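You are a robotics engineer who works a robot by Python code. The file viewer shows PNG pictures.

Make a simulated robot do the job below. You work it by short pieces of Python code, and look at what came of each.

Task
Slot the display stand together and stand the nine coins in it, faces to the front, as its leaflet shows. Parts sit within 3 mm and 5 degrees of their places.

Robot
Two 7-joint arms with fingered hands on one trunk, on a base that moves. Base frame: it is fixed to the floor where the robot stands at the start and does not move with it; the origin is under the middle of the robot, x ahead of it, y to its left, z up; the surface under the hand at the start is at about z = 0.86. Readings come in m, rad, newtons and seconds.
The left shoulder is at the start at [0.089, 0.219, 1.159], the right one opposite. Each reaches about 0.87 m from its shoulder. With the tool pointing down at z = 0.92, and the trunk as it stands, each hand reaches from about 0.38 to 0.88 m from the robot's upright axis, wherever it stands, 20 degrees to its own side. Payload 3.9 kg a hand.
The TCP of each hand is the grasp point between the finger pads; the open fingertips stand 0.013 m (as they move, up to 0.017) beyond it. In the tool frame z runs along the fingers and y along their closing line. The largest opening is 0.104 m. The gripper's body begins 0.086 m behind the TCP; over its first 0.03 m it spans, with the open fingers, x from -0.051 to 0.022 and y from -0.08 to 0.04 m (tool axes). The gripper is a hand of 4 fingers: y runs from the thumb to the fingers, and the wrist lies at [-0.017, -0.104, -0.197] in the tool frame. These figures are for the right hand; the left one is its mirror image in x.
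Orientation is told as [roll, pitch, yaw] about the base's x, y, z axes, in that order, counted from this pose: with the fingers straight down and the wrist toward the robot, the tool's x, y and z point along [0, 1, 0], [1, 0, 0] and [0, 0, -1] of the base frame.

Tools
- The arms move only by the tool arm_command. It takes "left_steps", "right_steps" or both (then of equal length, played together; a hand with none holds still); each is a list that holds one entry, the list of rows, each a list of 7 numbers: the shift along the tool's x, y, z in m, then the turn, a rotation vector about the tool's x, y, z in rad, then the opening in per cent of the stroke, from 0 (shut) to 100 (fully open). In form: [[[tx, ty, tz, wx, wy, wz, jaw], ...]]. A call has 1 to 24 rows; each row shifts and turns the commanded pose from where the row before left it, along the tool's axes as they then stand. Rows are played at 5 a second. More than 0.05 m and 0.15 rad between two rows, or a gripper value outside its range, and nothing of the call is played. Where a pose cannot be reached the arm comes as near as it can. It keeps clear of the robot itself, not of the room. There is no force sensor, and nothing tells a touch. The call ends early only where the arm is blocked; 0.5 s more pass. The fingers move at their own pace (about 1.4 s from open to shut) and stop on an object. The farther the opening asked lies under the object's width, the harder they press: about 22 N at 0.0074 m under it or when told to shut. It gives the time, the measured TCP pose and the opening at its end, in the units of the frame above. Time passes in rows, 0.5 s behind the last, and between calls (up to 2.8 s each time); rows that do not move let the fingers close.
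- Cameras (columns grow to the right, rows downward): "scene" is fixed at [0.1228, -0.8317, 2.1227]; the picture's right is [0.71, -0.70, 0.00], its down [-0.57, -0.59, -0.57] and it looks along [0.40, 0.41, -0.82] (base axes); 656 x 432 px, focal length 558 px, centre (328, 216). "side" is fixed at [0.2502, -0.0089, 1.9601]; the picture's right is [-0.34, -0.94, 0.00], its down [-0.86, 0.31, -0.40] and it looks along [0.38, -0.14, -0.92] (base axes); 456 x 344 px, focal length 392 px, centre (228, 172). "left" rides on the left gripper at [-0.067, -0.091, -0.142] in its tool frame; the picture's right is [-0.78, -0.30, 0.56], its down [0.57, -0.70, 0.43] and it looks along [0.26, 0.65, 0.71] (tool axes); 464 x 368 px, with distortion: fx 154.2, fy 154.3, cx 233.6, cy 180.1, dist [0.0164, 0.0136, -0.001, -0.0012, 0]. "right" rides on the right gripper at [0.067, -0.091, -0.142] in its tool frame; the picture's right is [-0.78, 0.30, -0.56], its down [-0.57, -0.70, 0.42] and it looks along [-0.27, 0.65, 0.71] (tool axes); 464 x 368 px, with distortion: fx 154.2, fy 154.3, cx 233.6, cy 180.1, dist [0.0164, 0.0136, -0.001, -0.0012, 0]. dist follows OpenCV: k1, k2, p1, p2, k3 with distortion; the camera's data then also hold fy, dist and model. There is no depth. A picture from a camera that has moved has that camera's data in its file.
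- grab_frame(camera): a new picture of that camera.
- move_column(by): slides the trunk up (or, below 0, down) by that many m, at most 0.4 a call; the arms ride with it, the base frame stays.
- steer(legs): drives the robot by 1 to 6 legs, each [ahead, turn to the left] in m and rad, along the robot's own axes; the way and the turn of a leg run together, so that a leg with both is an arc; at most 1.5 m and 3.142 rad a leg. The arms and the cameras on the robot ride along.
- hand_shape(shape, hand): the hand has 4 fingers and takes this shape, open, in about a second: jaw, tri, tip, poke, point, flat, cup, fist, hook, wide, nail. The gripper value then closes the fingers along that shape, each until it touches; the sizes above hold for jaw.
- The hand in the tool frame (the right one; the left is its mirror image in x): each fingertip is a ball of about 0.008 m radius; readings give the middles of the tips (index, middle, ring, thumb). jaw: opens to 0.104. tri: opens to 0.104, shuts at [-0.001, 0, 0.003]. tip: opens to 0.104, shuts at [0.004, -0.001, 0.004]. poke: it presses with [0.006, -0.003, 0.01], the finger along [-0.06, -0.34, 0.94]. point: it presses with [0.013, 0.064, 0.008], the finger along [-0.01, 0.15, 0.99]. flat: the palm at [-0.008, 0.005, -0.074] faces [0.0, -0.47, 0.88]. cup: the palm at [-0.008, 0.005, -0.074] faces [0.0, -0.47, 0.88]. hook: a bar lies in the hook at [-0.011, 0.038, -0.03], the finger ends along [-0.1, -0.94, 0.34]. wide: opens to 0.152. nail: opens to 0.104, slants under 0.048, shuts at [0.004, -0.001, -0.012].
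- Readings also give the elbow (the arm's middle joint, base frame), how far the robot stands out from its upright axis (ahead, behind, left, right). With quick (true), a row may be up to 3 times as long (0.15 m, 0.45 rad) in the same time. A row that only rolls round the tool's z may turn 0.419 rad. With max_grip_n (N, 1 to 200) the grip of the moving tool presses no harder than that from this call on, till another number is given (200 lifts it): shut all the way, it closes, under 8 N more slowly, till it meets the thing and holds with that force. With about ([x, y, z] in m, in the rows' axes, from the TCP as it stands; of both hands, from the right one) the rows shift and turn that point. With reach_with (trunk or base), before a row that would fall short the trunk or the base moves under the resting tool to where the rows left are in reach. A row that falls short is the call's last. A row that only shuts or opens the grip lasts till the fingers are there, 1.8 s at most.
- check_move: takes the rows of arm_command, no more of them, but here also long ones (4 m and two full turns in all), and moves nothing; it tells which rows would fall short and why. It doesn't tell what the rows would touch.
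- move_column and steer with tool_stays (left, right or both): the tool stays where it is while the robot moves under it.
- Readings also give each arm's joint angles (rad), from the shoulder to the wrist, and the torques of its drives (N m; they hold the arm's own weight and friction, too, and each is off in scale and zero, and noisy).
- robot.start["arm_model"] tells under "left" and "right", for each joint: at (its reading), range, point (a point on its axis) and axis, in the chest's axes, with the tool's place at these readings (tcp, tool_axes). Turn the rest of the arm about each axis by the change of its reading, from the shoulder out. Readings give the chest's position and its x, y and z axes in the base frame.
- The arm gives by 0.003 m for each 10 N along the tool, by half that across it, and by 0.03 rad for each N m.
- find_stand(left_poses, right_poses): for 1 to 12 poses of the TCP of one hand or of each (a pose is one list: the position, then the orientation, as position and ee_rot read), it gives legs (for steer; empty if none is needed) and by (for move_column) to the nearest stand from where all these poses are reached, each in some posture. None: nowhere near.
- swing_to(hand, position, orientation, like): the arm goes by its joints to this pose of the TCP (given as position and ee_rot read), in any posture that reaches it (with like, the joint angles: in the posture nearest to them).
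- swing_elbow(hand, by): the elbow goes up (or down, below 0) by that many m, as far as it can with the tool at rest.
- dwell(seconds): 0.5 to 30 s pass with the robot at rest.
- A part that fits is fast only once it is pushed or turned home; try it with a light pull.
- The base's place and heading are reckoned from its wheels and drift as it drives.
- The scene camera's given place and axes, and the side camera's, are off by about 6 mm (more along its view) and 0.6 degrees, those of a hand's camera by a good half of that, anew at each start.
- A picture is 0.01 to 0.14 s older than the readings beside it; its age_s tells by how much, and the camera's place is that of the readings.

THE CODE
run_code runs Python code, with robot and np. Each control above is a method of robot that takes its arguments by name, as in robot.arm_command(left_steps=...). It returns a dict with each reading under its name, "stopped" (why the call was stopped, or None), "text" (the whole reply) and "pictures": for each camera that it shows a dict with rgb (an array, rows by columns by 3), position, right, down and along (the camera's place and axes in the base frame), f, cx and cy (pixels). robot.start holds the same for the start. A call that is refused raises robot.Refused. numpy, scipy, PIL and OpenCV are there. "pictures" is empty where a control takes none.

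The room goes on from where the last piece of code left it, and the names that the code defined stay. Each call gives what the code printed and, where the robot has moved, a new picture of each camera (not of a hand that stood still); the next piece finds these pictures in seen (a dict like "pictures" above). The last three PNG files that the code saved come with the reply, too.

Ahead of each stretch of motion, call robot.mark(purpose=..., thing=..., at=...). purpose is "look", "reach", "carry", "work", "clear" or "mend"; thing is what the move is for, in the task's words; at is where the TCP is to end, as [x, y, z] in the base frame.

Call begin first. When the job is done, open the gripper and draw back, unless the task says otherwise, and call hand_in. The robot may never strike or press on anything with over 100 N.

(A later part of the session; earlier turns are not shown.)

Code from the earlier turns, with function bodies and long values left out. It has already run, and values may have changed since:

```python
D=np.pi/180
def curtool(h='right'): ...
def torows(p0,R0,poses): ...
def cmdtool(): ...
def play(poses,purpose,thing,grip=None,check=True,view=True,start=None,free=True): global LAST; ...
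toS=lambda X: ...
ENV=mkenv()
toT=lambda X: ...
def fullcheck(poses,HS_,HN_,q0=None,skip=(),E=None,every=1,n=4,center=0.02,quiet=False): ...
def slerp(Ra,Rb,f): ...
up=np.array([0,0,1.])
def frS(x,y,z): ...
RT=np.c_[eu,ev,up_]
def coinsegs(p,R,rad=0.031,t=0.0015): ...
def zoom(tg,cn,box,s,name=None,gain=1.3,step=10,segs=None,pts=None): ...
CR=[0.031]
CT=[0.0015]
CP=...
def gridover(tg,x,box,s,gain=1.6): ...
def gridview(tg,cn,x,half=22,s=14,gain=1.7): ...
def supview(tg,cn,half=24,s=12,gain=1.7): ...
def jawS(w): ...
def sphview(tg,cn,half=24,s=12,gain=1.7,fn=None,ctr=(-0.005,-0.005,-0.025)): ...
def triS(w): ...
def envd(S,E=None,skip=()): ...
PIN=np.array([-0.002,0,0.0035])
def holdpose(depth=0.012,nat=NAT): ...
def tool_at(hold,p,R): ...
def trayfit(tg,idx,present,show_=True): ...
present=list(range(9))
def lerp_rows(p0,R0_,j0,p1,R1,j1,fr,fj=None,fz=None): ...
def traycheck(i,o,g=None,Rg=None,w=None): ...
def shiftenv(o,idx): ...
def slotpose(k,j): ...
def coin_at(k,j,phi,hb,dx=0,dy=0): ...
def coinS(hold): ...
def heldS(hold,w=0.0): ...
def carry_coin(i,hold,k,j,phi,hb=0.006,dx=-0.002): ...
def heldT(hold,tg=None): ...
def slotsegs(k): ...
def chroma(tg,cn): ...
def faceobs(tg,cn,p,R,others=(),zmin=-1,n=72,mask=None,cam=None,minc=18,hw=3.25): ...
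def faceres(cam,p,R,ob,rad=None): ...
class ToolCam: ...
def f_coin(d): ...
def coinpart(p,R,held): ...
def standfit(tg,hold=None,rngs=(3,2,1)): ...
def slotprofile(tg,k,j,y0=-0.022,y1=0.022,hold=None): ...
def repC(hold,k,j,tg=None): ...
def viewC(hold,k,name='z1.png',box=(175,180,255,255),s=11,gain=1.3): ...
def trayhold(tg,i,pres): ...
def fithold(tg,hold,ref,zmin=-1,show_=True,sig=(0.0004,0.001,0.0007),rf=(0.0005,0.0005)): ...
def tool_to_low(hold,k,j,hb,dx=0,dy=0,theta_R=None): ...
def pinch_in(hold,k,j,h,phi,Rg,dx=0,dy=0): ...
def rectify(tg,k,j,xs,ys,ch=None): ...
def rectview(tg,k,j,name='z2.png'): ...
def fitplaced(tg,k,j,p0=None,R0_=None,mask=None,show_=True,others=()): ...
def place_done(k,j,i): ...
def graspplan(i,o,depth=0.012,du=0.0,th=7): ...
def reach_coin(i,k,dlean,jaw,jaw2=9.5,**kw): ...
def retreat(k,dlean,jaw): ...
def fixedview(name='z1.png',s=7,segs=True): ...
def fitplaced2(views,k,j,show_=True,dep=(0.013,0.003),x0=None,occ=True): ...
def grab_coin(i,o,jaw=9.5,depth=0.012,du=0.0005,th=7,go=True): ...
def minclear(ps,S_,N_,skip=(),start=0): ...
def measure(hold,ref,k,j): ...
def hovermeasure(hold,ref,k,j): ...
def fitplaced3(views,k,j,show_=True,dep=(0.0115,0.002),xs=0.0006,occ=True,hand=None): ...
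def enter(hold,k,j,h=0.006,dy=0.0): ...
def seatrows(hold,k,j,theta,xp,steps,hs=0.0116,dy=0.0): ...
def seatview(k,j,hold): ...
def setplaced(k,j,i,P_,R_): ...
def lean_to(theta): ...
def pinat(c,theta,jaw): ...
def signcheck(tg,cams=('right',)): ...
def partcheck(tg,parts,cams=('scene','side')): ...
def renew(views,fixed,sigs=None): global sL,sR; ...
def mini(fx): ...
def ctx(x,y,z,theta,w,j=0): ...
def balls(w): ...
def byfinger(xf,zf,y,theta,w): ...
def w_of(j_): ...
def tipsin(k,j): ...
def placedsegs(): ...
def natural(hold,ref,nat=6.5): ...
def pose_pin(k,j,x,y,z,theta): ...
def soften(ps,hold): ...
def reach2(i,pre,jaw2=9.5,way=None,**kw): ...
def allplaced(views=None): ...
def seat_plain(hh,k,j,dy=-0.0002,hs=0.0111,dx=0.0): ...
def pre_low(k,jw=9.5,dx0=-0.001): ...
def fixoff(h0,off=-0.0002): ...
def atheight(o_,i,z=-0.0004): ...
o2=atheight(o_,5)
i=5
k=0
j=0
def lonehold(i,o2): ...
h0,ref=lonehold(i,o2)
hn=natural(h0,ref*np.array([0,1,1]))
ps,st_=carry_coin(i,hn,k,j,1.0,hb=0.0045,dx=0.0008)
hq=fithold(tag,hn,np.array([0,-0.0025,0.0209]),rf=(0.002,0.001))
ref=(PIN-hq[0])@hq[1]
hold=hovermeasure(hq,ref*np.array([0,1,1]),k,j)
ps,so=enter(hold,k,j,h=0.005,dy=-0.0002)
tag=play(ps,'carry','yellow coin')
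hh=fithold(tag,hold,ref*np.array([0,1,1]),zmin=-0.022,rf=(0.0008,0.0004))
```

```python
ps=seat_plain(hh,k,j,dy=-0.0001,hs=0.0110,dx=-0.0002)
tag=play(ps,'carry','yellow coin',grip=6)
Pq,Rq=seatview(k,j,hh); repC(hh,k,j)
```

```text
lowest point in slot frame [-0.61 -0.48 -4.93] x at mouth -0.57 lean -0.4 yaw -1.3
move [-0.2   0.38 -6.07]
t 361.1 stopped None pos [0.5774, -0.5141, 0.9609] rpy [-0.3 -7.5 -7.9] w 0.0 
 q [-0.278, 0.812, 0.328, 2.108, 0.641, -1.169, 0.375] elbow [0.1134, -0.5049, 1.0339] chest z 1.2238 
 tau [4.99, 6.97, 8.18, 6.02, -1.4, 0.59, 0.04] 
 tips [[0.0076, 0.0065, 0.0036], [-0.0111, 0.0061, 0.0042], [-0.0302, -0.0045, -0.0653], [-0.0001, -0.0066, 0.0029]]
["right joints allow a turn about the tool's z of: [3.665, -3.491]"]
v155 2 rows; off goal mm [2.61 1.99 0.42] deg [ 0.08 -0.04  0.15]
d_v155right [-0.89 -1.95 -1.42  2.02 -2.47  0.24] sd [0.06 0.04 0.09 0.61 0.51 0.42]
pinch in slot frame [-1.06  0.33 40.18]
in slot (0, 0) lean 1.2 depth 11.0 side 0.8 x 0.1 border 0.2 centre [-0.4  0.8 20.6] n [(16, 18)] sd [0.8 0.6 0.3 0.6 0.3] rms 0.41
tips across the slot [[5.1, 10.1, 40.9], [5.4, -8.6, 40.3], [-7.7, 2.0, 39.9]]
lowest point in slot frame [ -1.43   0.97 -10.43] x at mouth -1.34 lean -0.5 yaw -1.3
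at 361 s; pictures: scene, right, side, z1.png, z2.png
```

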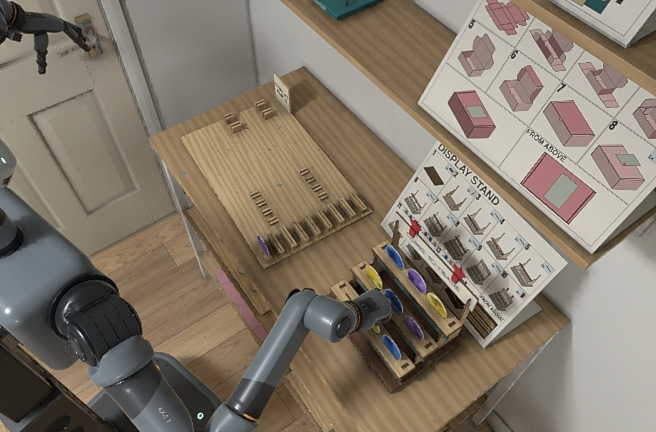

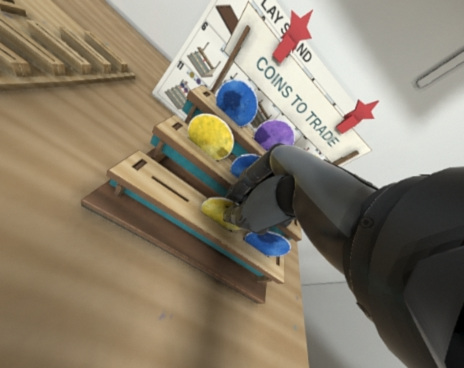

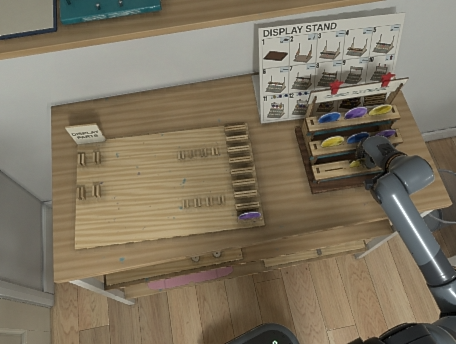

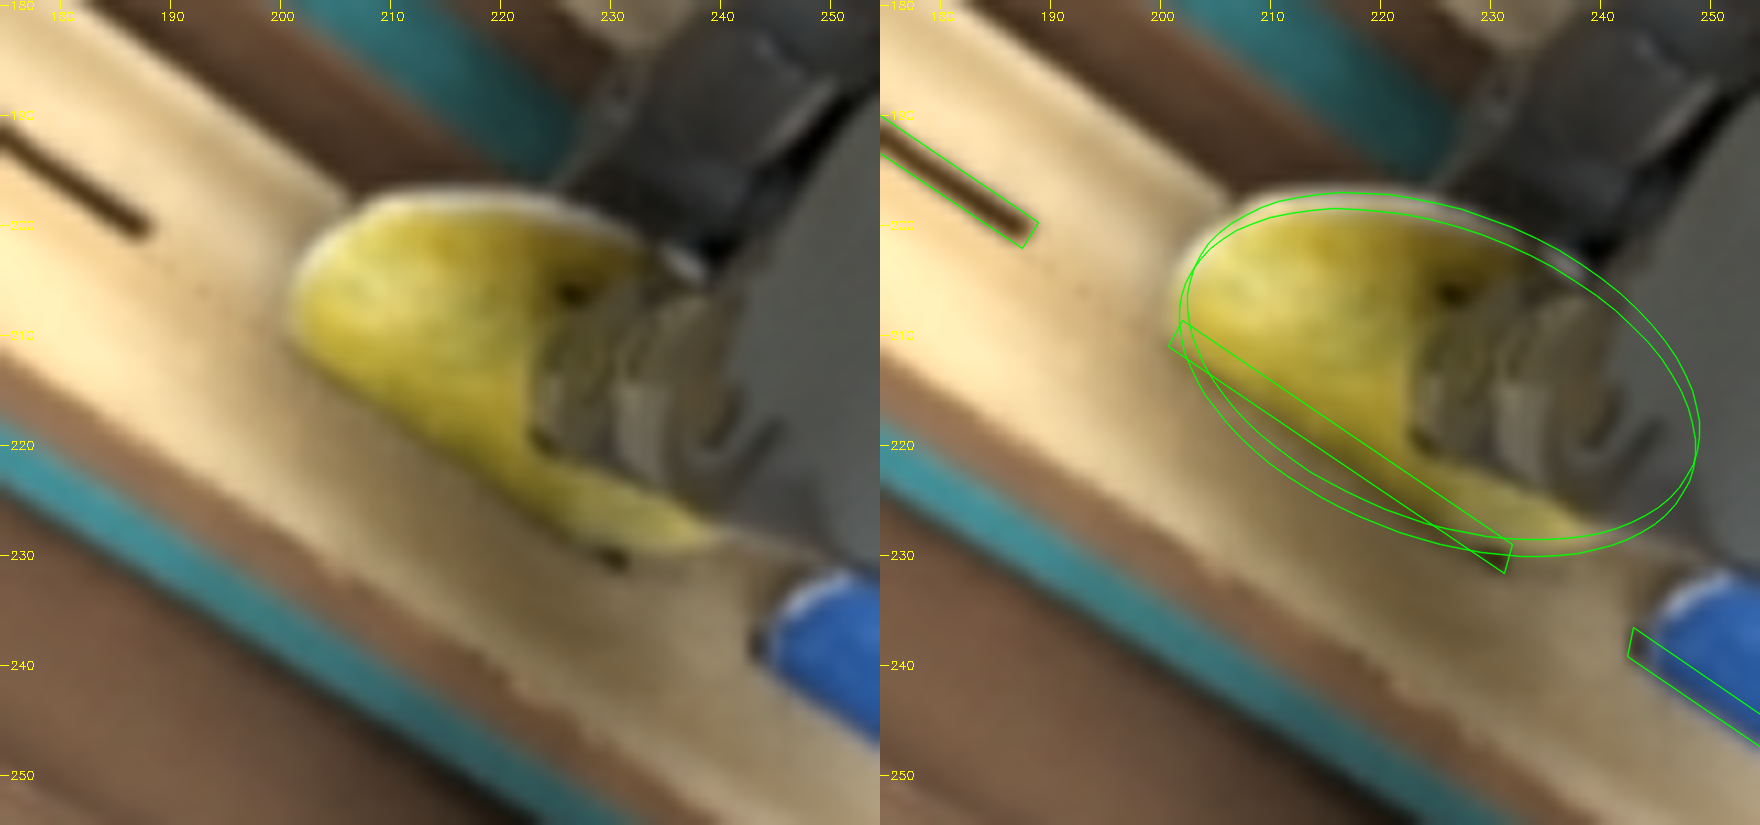

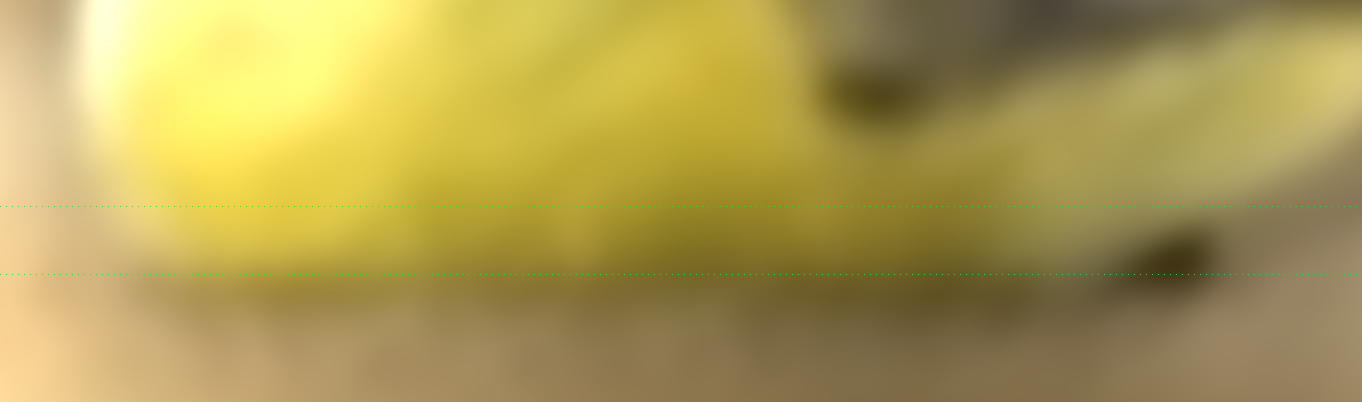

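```python
pc,Rc=cmdtool()
tag=play([(pc,Rc,9.5)],'clear','yellow coin',start=(pc,Rc))
Pq,Rq=seatview(k,j,hh)
setplaced(k,j,i,Pq,Rq)
OT=RT@np.array([0.0022,0.0,-0.0007])
pre,st_=pre_low(k,dx0=-0.0005)
g_,Rg_=graspplan(0,OT); R0_=pre[-1][1]
way=[(frS(-80,42,116),slerp(R0_,Rg_,0.1),9.5),(frS(-118,200,110),slerp(R0_,Rg_,0.6),9.5)]
ps=reach2(0,pre,way=way)
for q_ in ps: print(np.round(toS(q_[0])*1000,1),round(np.arcsin(q_[1][2,1])/D,1),round(q_[2],1))
minclear(ps,*triS(0.011),start=0);minclear(ps[:-2],*triS(0.011),start=2)
print(robot.check_move(right_steps=[torows(*st_,ps)])['text'])
```

```text
t 362.5 stopped None pos [0.577, -0.514, 0.9601] rpy [-0.2 -7.5 -7.9] w 0.0099 
 q [-0.278, 0.81, 0.326, 2.108, 0.639, -1.168, 0.375] elbow [0.1131, -0.5054, 1.0337] chest z 1.2238 
 tau [5.59, 7.53, 8.36, 6.51, -1.36, 0.53, 0.06] 
 tips [[0.0071, 0.0136, 0.0034], [-0.0115, 0.0133, 0.004], [-0.0306, -0.0068, -0.0547], [0.0001, -0.0129, 0.0029]]
["right joints allow a turn about the tool's z of: [3.665, -3.491]"]
v156 1 rows; off goal mm [ 1.69  1.46 -0.26] deg [-0.03  0.04 -0.13]
d_v156right [-1.26 -1.25 -0.63  0.57 -3.07 -0.44] sd [0.06 0.04 0.09 0.61 0.51 0.42]
pinch in slot frame [-0.82  0.24 38.82]
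in slot (0, 0) lean -0.1 depth 10.9 side 1.4 x 0.3 border -0.0 centre [ 0.3  1.4 20.6] n [(17, 20)] sd [0.9 0.6 0.3 0.6 0.3] rms 0.56
tips across the slot [[12.4, 9.8, 40.7], [12.7, -8.8, 40.1], [-13.8, 1.9, 37.7]]
[-70.6   2.4  87.6] 7.5 9.5
[-71.4   2.5  98.6] 7.5 9.5
[-73.6   7.5 112.6] 7.5 9.5
[-75.6  18.4 113.7] 7.5 9.5
[-80.9  45.1 115.6] 7.4 9.5
[-90.7  86.6 114.3] 7.4 9.5
[-100.7  128.2  112.7] 7.3 9.5
[-110.9  169.6  110.9] 7.2 9.5
[-121.6  210.9  108.3] 7.2 9.5
[-133.1  251.9  104.8] 7.1 9.5
[-145.   292.8  100.8] 7.1 9.5
[-156.6  333.    96. ] 7.0 9.5
[-159.2  341.7   77.1] 7.0 9.5
[-159.2  341.7   65.9] 7.0 9.5
margin 0.09; index-placed00 3@0; middle-placed00 3@0; thumb-placed00 5@0; thumb-coin0 7@13; index-coin0 11@13; middle-coin0 11@13; middle-placed10 14@0; middle-shelf1 16@0
margin 0.09; middle-placed00 12@2; index-placed00 13@2; thumb-placed00 15@2
every row is in reach
right fingertips at the last pose, as now bent (base frame): [[0.56, -0.161, 0.941], [0.556, -0.179, 0.941], [0.526, -0.192, 0.997], [0.533, -0.163, 0.939]]
at 363 s; pictures: scene, right, side, z1.png, z2.png
```

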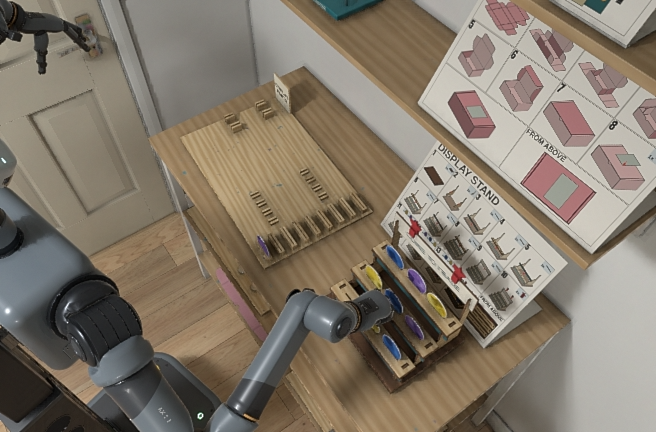

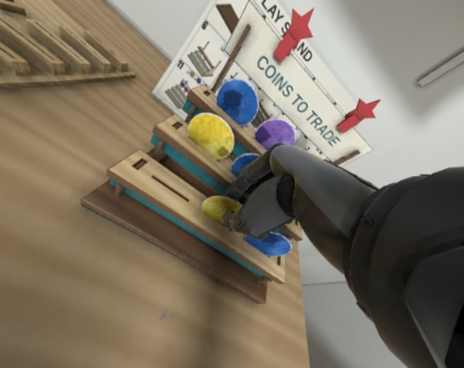

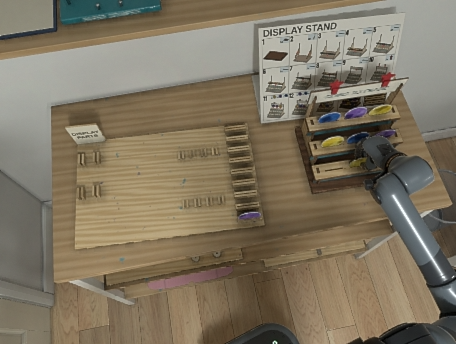

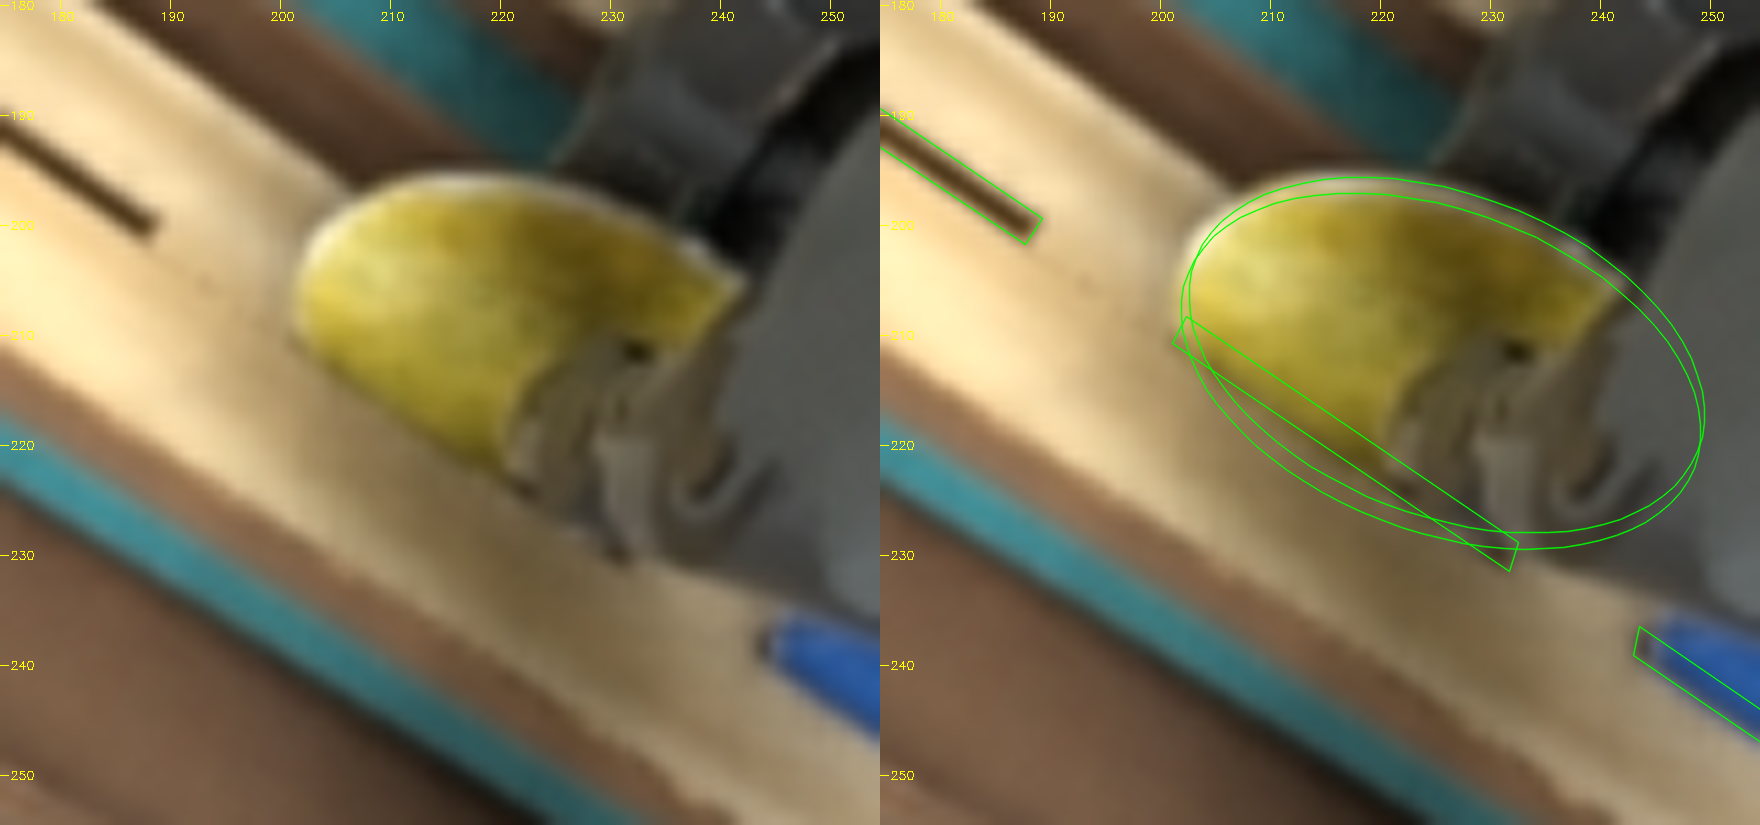

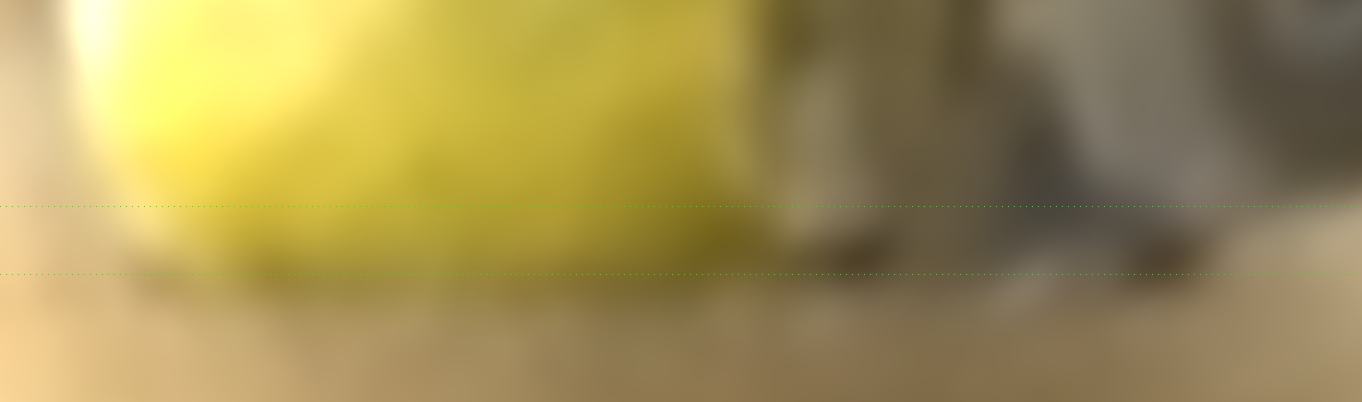

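```python
pre,st_=pre_low(k,dx0=0.0003)
for th_ in (7,10,12):
    g_,Rg_=graspplan(0,OT,th=th_); R0_=pre[-1][1]
    way=[(frS(-80,42,116),slerp(R0_,Rg_,0.1),9.5),(frS(-114,200,108),slerp(R0_,Rg_,0.7),9.5)]
    ps=reach2(0,pre,way=way,th=th_)
    minclear(ps+[(g_,Rg_,0),(g_+up*0.045,Rg_,0)],*triS(0.011),start=2,skip=('coin0',))
print(robot.start['arm_model']['right'].keys() if isinstance(robot.start['arm_model']['right'],dict) else '')
try: print([jn['range'] for jn in robot.start['arm_model']['right']['joints']])
except Exception as e: print(e)
```

```text
margin 0.10; middle-placed00 12@2; thumb-holders 12@14; index-placed00 13@2; thumb-placed00 14@2; index-holders 15@14; middle-holders 15@14
margin 0.10; thumb-holders 12@14; middle-placed00 12@2; index-placed00 13@2; thumb-placed00 14@2; index-holders 15@14; middle-holders 15@14
margin 0.10; thumb-holders 11@14; middle-placed00 12@2; index-placed00 13@2; thumb-placed00 14@2; index-holders 16@14; middle-holders 16@14
dict_keys(['at', 'range', 'point', 'axis', 'slides', 'tcp', 'tool_axes'])
'joints'
at 363 s; pictures: none, as the robot has not moved
```

```python
print(np.round(robot.start['arm_model']['right']['range'],2))
g_,Rg_=graspplan(0,OT,th=8); R0_=pre[-1][1]
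way=[(frS(-80,42,116),slerp(R0_,Rg_,0.1),9.5),(frS(-108,200,106),slerp(R0_,Rg_,0.7),9.5)]
ps=reach2(0,pre,way=way,th=8)
fullcheck(ps+[(g_,Rg_,0)],*triS(0.011),skip=('coin0',),every=2,n=2);
print(robot.check_move(right_steps=[torows(*st_,ps+[(g_,Rg_,0),(g_+up*0.045,Rg_,0)])])['text'])
```

```text
[[-1.15  2.97]
 [-0.4   2.57]
 [-2.57  2.57]
 [ 0.03  2.51]
 [-2.86  2.86]
 [-2.01  2.01]
 [-3.    3.  ]]
0 e 0.000 m 0.40 [-0.28  0.82  0.34  2.11  0.66 -1.17  0.38] index-placed00 4; middle-placed00 4
2 e 0.000 m 0.36 [-0.28  0.87  0.37  2.15  0.7  -1.22  0.42] middle-placed00 12; index-placed00 13
4 e 0.000 m 0.28 [-0.28  0.9   0.29  2.23  0.62 -1.24  0.55] middle-placed00 22; thumb-placed00 33
6 e 0.000 m 0.17 [-0.19  0.94  0.03  2.34  0.42 -1.33  0.82] 
8 e 0.000 m 0.12 [ 0.01  0.95 -0.29  2.39  0.25 -1.48  1.06] 
10 e 0.000 m 0.13 [ 0.22  0.82 -0.59  2.38  0.08 -1.67  1.2 ] 
12 e 0.000 m 0.22 [ 0.26  0.64 -0.74  2.3  -0.09 -1.73  1.22] 
14 e 0.000 m 0.29 [ 0.15  0.55 -0.72  2.22 -0.21 -1.63  1.16] thumb-holders 12; index-holders 15
every row is in reach
right fingertips at the last pose, as now bent (base frame): [[0.56, -0.161, 0.962], [0.556, -0.179, 0.962], [0.525, -0.192, 1.018], [0.533, -0.163, 0.959]]
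at 363 s; pictures: scene, side
```

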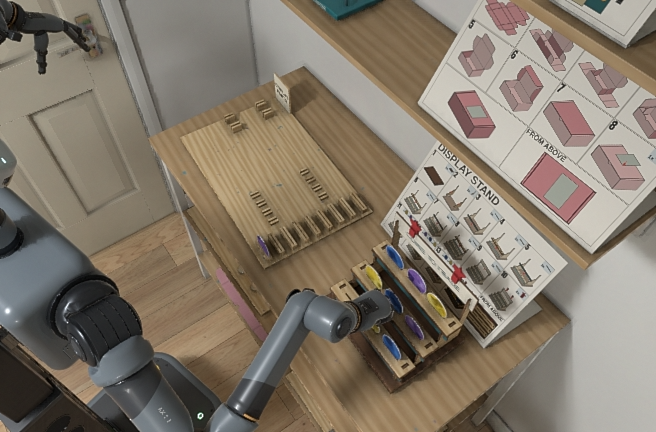

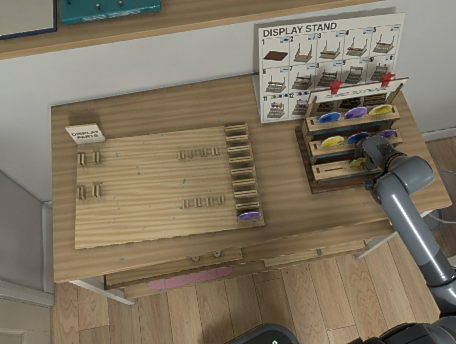

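```python
tag=play(ps,'reach','purple coin',start=st_)
o_=trayfit(tag,[0],present); traycheck(0,o_)
o2=atheight(o_,0,-0.0007); traycheck(0,o2)
allplaced()
zoom(tag,'right',(170,170,280,280),7,name='z2.png',segs=sum([coinsegs(CP[i_][0]+o2,CP[i_][1],CR[0],CT[0]) for i_ in present],[]))
```

```text
t 365.8 stopped None pos [0.5452, -0.1649, 0.9428] rpy [ -0.3  -7.7 -12.2] w 0.0099 
 q [0.204, 0.578, -0.719, 2.265, -0.161, -1.7, 1.166] elbow [0.2308, -0.4154, 0.9811] chest z 1.224 
 tau [8.22, 1.62, 5.99, 7.85, -1.77, 0.3, 0.0] 
 tips [[0.0071, 0.0136, 0.0034], [-0.0115, 0.0133, 0.004], [-0.0301, -0.0064, -0.054], [0.0001, -0.0129, 0.0029]]
["right joints allow a turn about the tool's z of: [0.873, -4.887]"]
v157 14 rows; off goal mm [-0.55  1.18 -0.9 ] deg [-0.08  0.16  0.1 ]
coins seen shifted (u,v,z) mm [1.94 1.27 0.7 ] n {0: 8} rms 0.41
tips against the coin (u,v,z over its top) mm [[13.3, 8.8, 10.8], [13.0, -9.8, 10.2], [-13.1, 1.8, 7.6]]
at known height [ 2.98  0.61 -0.7 ]
tips against the coin (u,v,z over its top) mm [[12.2, 9.4, 12.2], [12.0, -9.2, 11.6], [-14.1, 2.5, 9.0]]
in slot (2, 0) lean 1.0 depth 11.3 side -0.5 x -0.2 border 0.6 centre [-0.7 -0.5 20.3] n [(11, 0), (10, 0)] sd [0.9 0.5 0.8 0.6 0.4] rms 0.33
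in slot (2, -1) lean 5.2 depth 11.3 side 1.5 x -0.4 border 0.6 centre [-2.7  1.5 20.2] n [(10, 0), (11, 0)] sd [0.9 0.5 1.  0.7 0.4] rms 0.56
in slot (2, 1) lean 4.3 depth 11.3 side 1.8 x -0.2 border 0.6 centre [-2.1  1.8 20.2] n [(11, 0), (11, 0)] sd [0.8 0.5 0.7 0.6 0.4] rms 0.27
in slot (1, -1) lean 4.7 depth 11.3 side -0.4 x -0.2 border 0.6 centre [-2.4 -0.4 20.2] n [(11, 0), (10, 0)] sd [0.8 0.5 0.9 0.6 0.4] rms 0.36
in slot (1, 0) lean -0.1 depth 11.2 side 0.7 x -0.1 border 0.6 centre [-0.1  0.7 20.3] n [(11, 0), (11, 0)] sd [0.9 0.5 0.7 0.6 0.4] rms 0.25
in slot (1, 1) lean 0.4 depth 11.3 side 1.8 x -0.3 border 0.6 centre [-0.5  1.8 20.2] n [(11, 0), (11, 0)] sd [0.9 0.5 0.9 0.7 0.4] rms 0.46
in slot (0, -1) lean -0.2 depth 11.2 side 0.3 x -0.2 border 0.6 centre [-0.1  0.3 20.3] n [(11, 0), (10, 0)] sd [0.8 0.5 0.9 0.6 0.4] rms 0.29
in slot (0, 0) lean 0.4 depth 11.3 side 2.1 x -0.4 border 0.6 centre [-0.6  2.1 20.3] n [(11, 0), (10, 0)] sd [1.  0.5 1.1 0.8 0.4] rms 0.59
at 366 s; pictures: scene, right, side, z2.png
```

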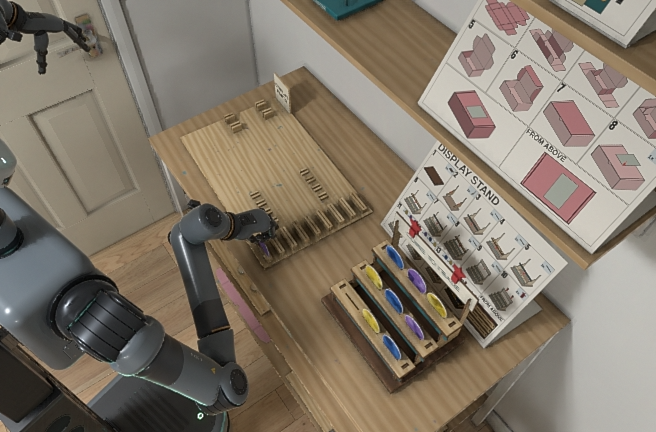

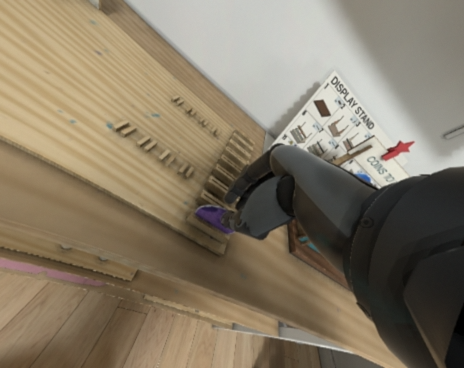

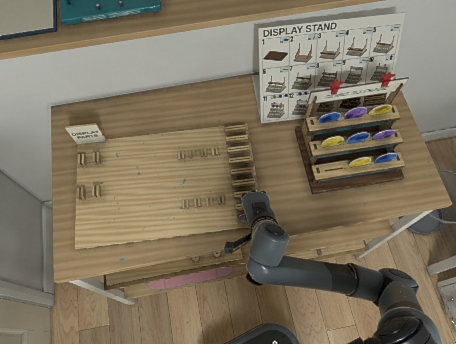

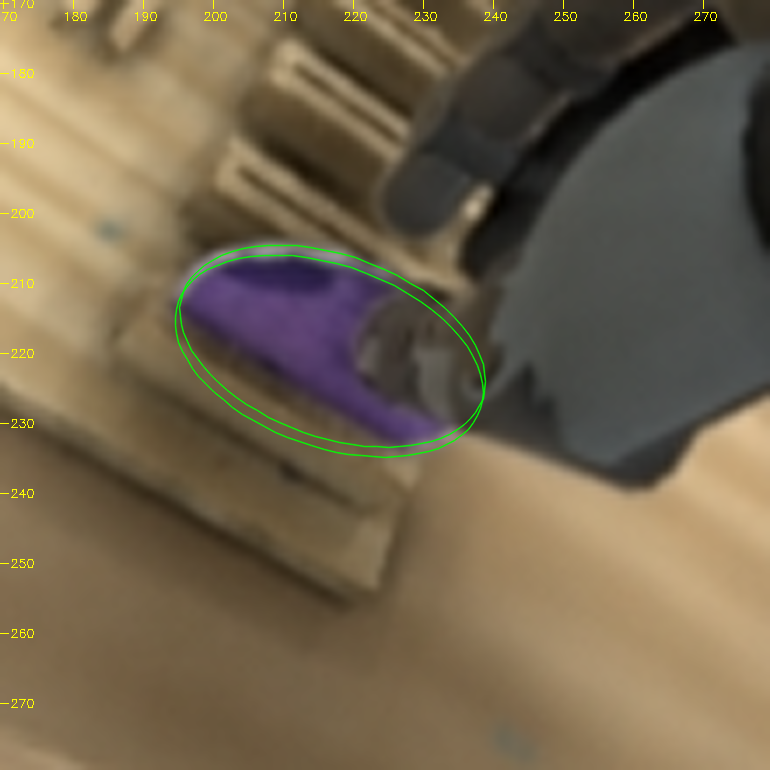

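```python
i=0;k=0;j=1
tag=grab_coin(i,o2,du=0.0003,th=8)
present.remove(i); ENV.pop('coin%d'%i)
h0,ref=lonehold(i,o2)
zoom(tag,'right',(170,170,280,280),7,name='z2.png',segs=coinsegs(*heldT(h0),CR[0],CT[0]))
hn=natural(h0,ref*np.array([0,1,1]))
ps,st_=carry_coin(i,hn,k,j,1.0,hb=0.0045,dx=0.0008)
for q_ in ps: print(np.round(toS(q_[0])*1000,1),round(np.arcsin(q_[1][2,1])/D,1))
minclear(ps,*heldS(hn),start=3)
minclear(ps[:-2],*heldS(hn),start=3)
```

```text
move [  1.5  -0.3 -22.2] clear: thumb-holders 12; index-holders 15; middle-holders 15
t 367.7 stopped None pos [0.546, -0.1645, 0.9211] rpy [ -0.2  -7.7 -12.1] w 0.0002 
 q [0.175, 0.583, -0.737, 2.229, -0.185, -1.639, 1.187] elbow [0.2246, -0.415, 0.9799] chest z 1.224 
 tau [7.62, 1.38, 5.4, 7.53, -1.99, 0.29, 0.1] 
 tips [[0.0074, 0.0068, 0.0038], [-0.0114, 0.0073, 0.0037], [-0.0301, -0.0064, -0.054], [0.0, -0.008, 0.0038]]
["right joints allow a turn about the tool's z of: [0.873, -4.887]"]
v158 5 rows; off goal mm [0.19 1.54 1.46] deg [-0.02  0.36  0.15]
from the row [ 0.   1.5 20.2]
hold [-3.3 -1.9 23.5] pitch 5.5 yaw -1.2 depth 11.5 side 1.3 off -0.1 border 0.03 n 17 17 rms 0.26 sd [1.1 0.7 0.7 2.7 1.7 0.8]
[-157.6  341.6   50.2] 8.1
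[-157.6  341.6   60.9] 8.1
[-157.5  341.1   86.4] 8.1
[-151.4  321.9  109. ] 8.0
[-137.8  278.9  113.1] 7.9
[-124.   235.3  116.5] 7.7
[-109.7  191.8  118.5] 7.6
[-94.3 148.7 117. ] 7.5
[-80.2 110.4 112.7] 7.5
[-72.7  87.2 104.2] 7.5
[-69.7  77.8 100.1] 7.5
margin 0.16; COIN-shelf0 4@10; COIN-placed00 11@10
margin 0.16; COIN-shelf0 17@8
at 368 s; pictures: scene, right, side, z2.png
```

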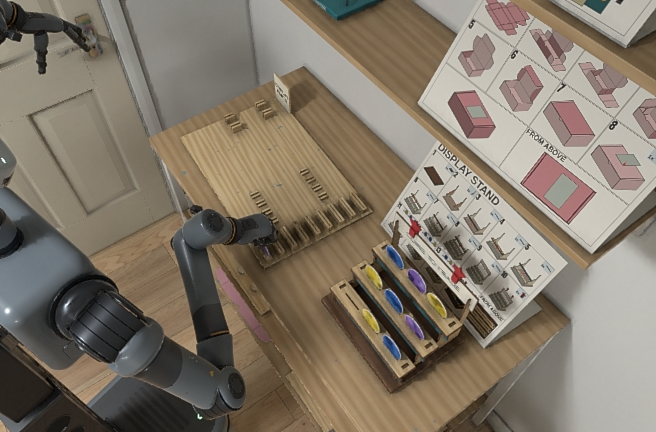

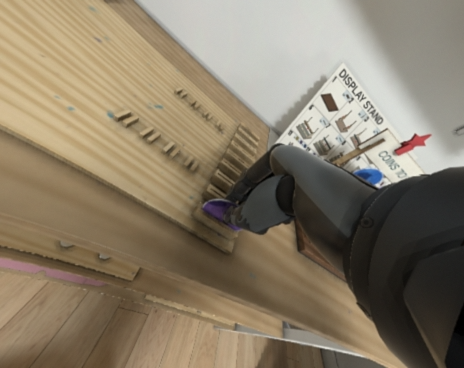

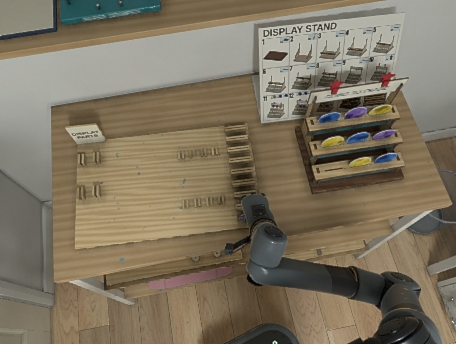

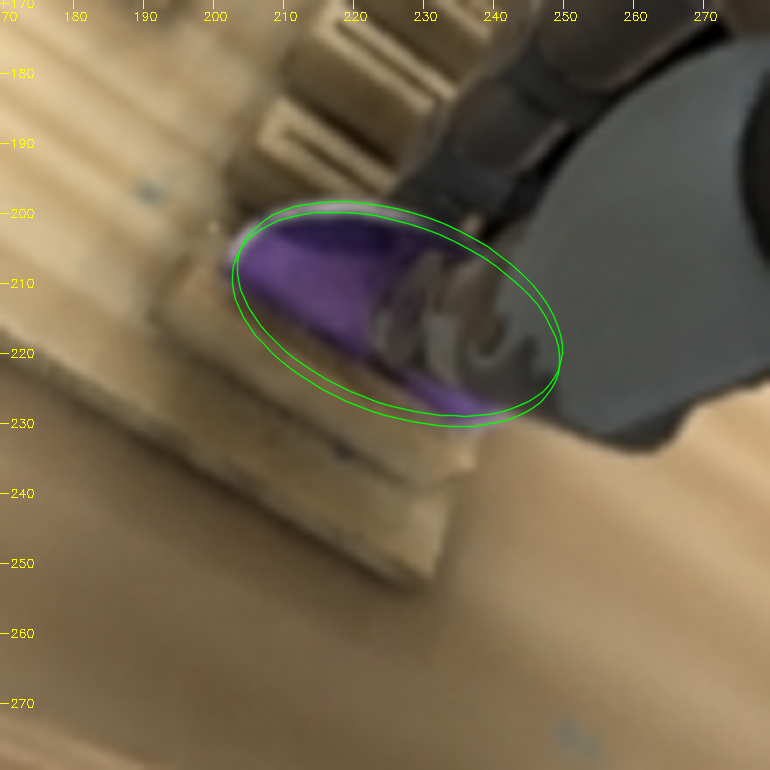

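```python
tag=play(ps,'carry','purple coin',start=st_)
hold=hovermeasure(hn,ref*np.array([0,1,1]),k,j)
```

```text
t 370.4 stopped None pos [0.5896, -0.4415, 0.9771] rpy [  0.2  -7.7 -10. ] w 0.0002 
 q [-0.166, 0.794, 0.162, 2.21, 0.468, -1.304, 0.585] elbow [0.1419, -0.4958, 1.0239] chest z 1.2216 
 tau [6.23, 6.26, 7.85, 6.43, -1.62, 0.58, 0.06] 
 tips [[0.0074, 0.0068, 0.0038], [-0.0117, 0.0063, 0.0039], [-0.0312, -0.0048, -0.0638], [0.0013, -0.0077, 0.0033]]
["right joints allow a turn about the tool's z of: [3.665, -3.84]"]
v159 11 rows; off goal mm [ 1.22 -0.03  0.27] deg [ 0.31 -0.05 -0.11]
hold [-1.9 -2.  23.2] pitch 6.1 yaw -4.2 depth 11.7 side 0.0 off -0.1 border 0.52 n 16 51 rms 0.39 sd [0.3 0.3 0.6 0.5 0.7 0.4]
d_v159right [-0.19 -1.26 -0.45 -0.94 -1.56  1.16] sd [0.06 0.06 0.13 0.85 0.57 0.47]
lowest point in slot frame [0.73 1.1  4.36] x at mouth 0.84 lean 1.4 yaw -4.6
slit [[-0.12, 3.72, 13.0]]
at 370 s; pictures: scene, right, side, z1.png, z2.png
```

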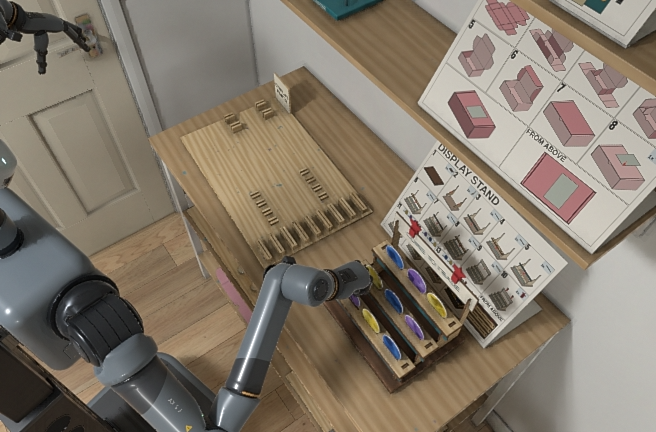

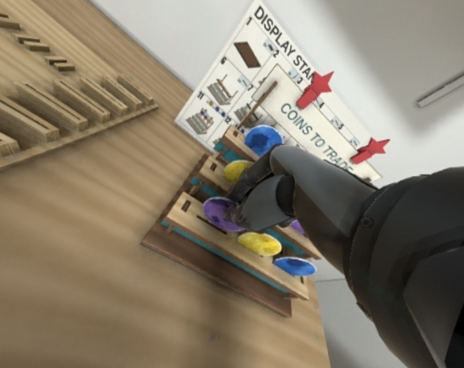

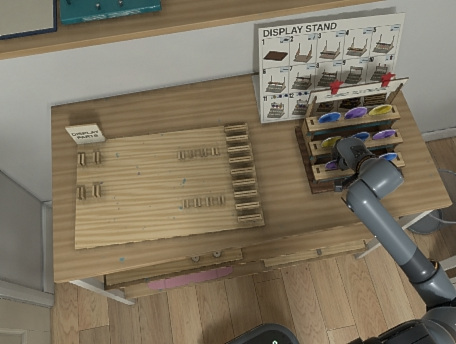

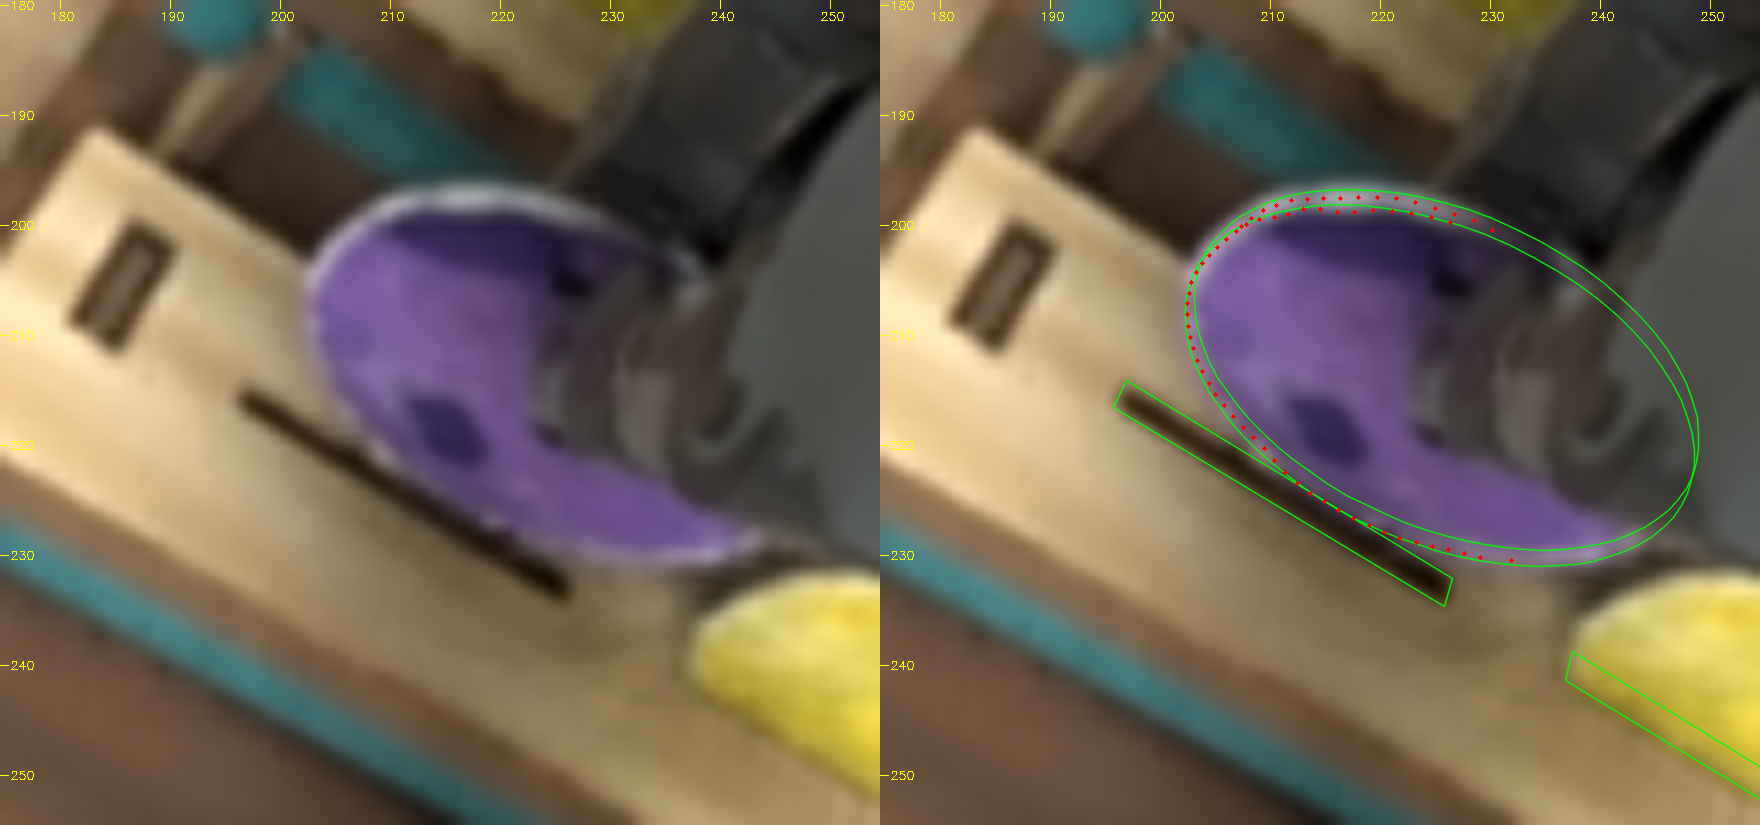

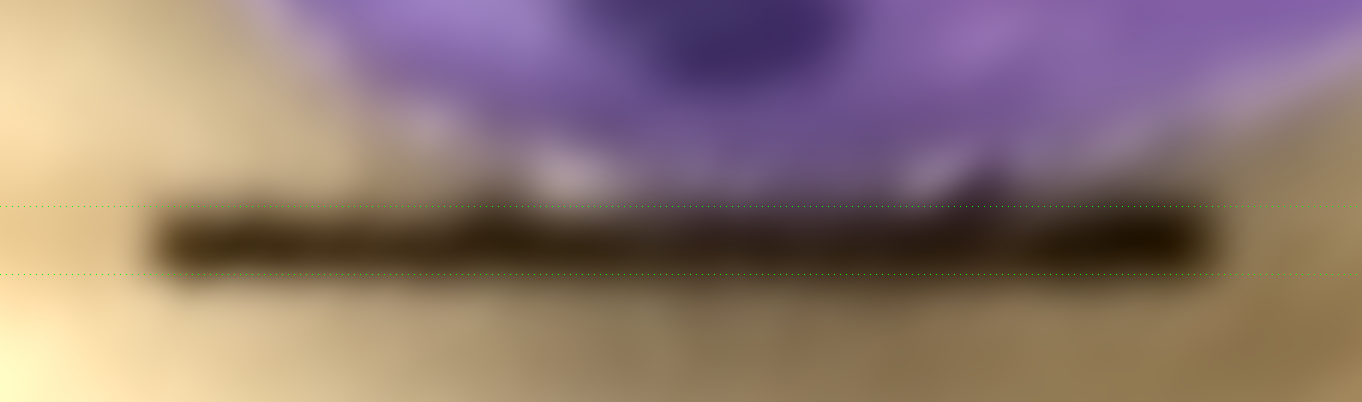

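```python
ps,so=enter(hold,k,j,h=0.005,dy=-0.0004)
ps=soften(ps,hold)
minclear(ps,*heldS(hold),skip=('shelf0',))
tag=play(ps,'carry','purple coin')
standfit(tag,hold)
hh=fithold(tag,hold,ref*np.array([0,1,1]),zmin=-0.022,rf=(0.0008,0.0004)); repC(hh,k,j); repC(hold,k,j); viewC(hold,k); rectview(tag,k,j)
print(tipsin(k,j))
```

```text
lowest point in slot frame [0.73 1.1  4.36] x at mouth 0.84 lean 1.4 yaw -4.6
slit -0.12 [[0.1, -1.4, -1.7], [0.2, -1.7, -3.4], [0.2, -1.7, -6.4], [0.2, -1.7, -9.4]]
margin 0.30; COIN-placed00 10@4; COIN-riser0 16@4; middle-placed11 19@4
t 371.7 stopped None pos [0.5893, -0.4417, 0.9718] rpy [ 0.1 -7.9 -5.2] w 0.0002 
 q [-0.187, 0.801, 0.183, 2.196, 0.541, -1.241, 0.489] elbow [0.139, -0.4994, 1.0243] chest z 1.2236 
 tau [3.33, 5.59, 5.27, 3.8, -0.58, -0.09, -0.09] 
 tips [[0.0074, 0.0068, 0.0038], [-0.0117, 0.0063, 0.0039], [-0.0312, -0.0048, -0.0638], [0.0, -0.0056, 0.003]]
["right joints allow a turn about the tool's z of: [3.665, -3.665]"]
v160 5 rows; off goal mm [3.08 2.7  4.51] deg [-0.05 -0.31  0.61]
d_v160right [-1.51 -1.79 -1.16  0.38 -2.74  1.21] sd [0.06 0.06 0.13 0.83 0.63 0.47]
hold [-2.  -2.  22.7] pitch 6.8 yaw -4.3 depth 12.3 side 0.1 off -0.3 border 0.57 n 18 29 rms 0.35 sd [0.5 0.4 0.7 0.9 0.8 0.4]
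lowest point in slot frame [ 1.22  0.57 -0.01] x at mouth 1.22 lean 1.1 yaw 0.3
lowest point in slot frame [ 1.7   0.71 -0.52] x at mouth 1.69 lean 1.8 yaw 0.3
[[6.0, 10.4, 51.5], [7.0, -8.7, 51.3], [-5.8, 2.0, 50.6]]
at 372 s; pictures: scene, right, side, z1.png, z2.png
```

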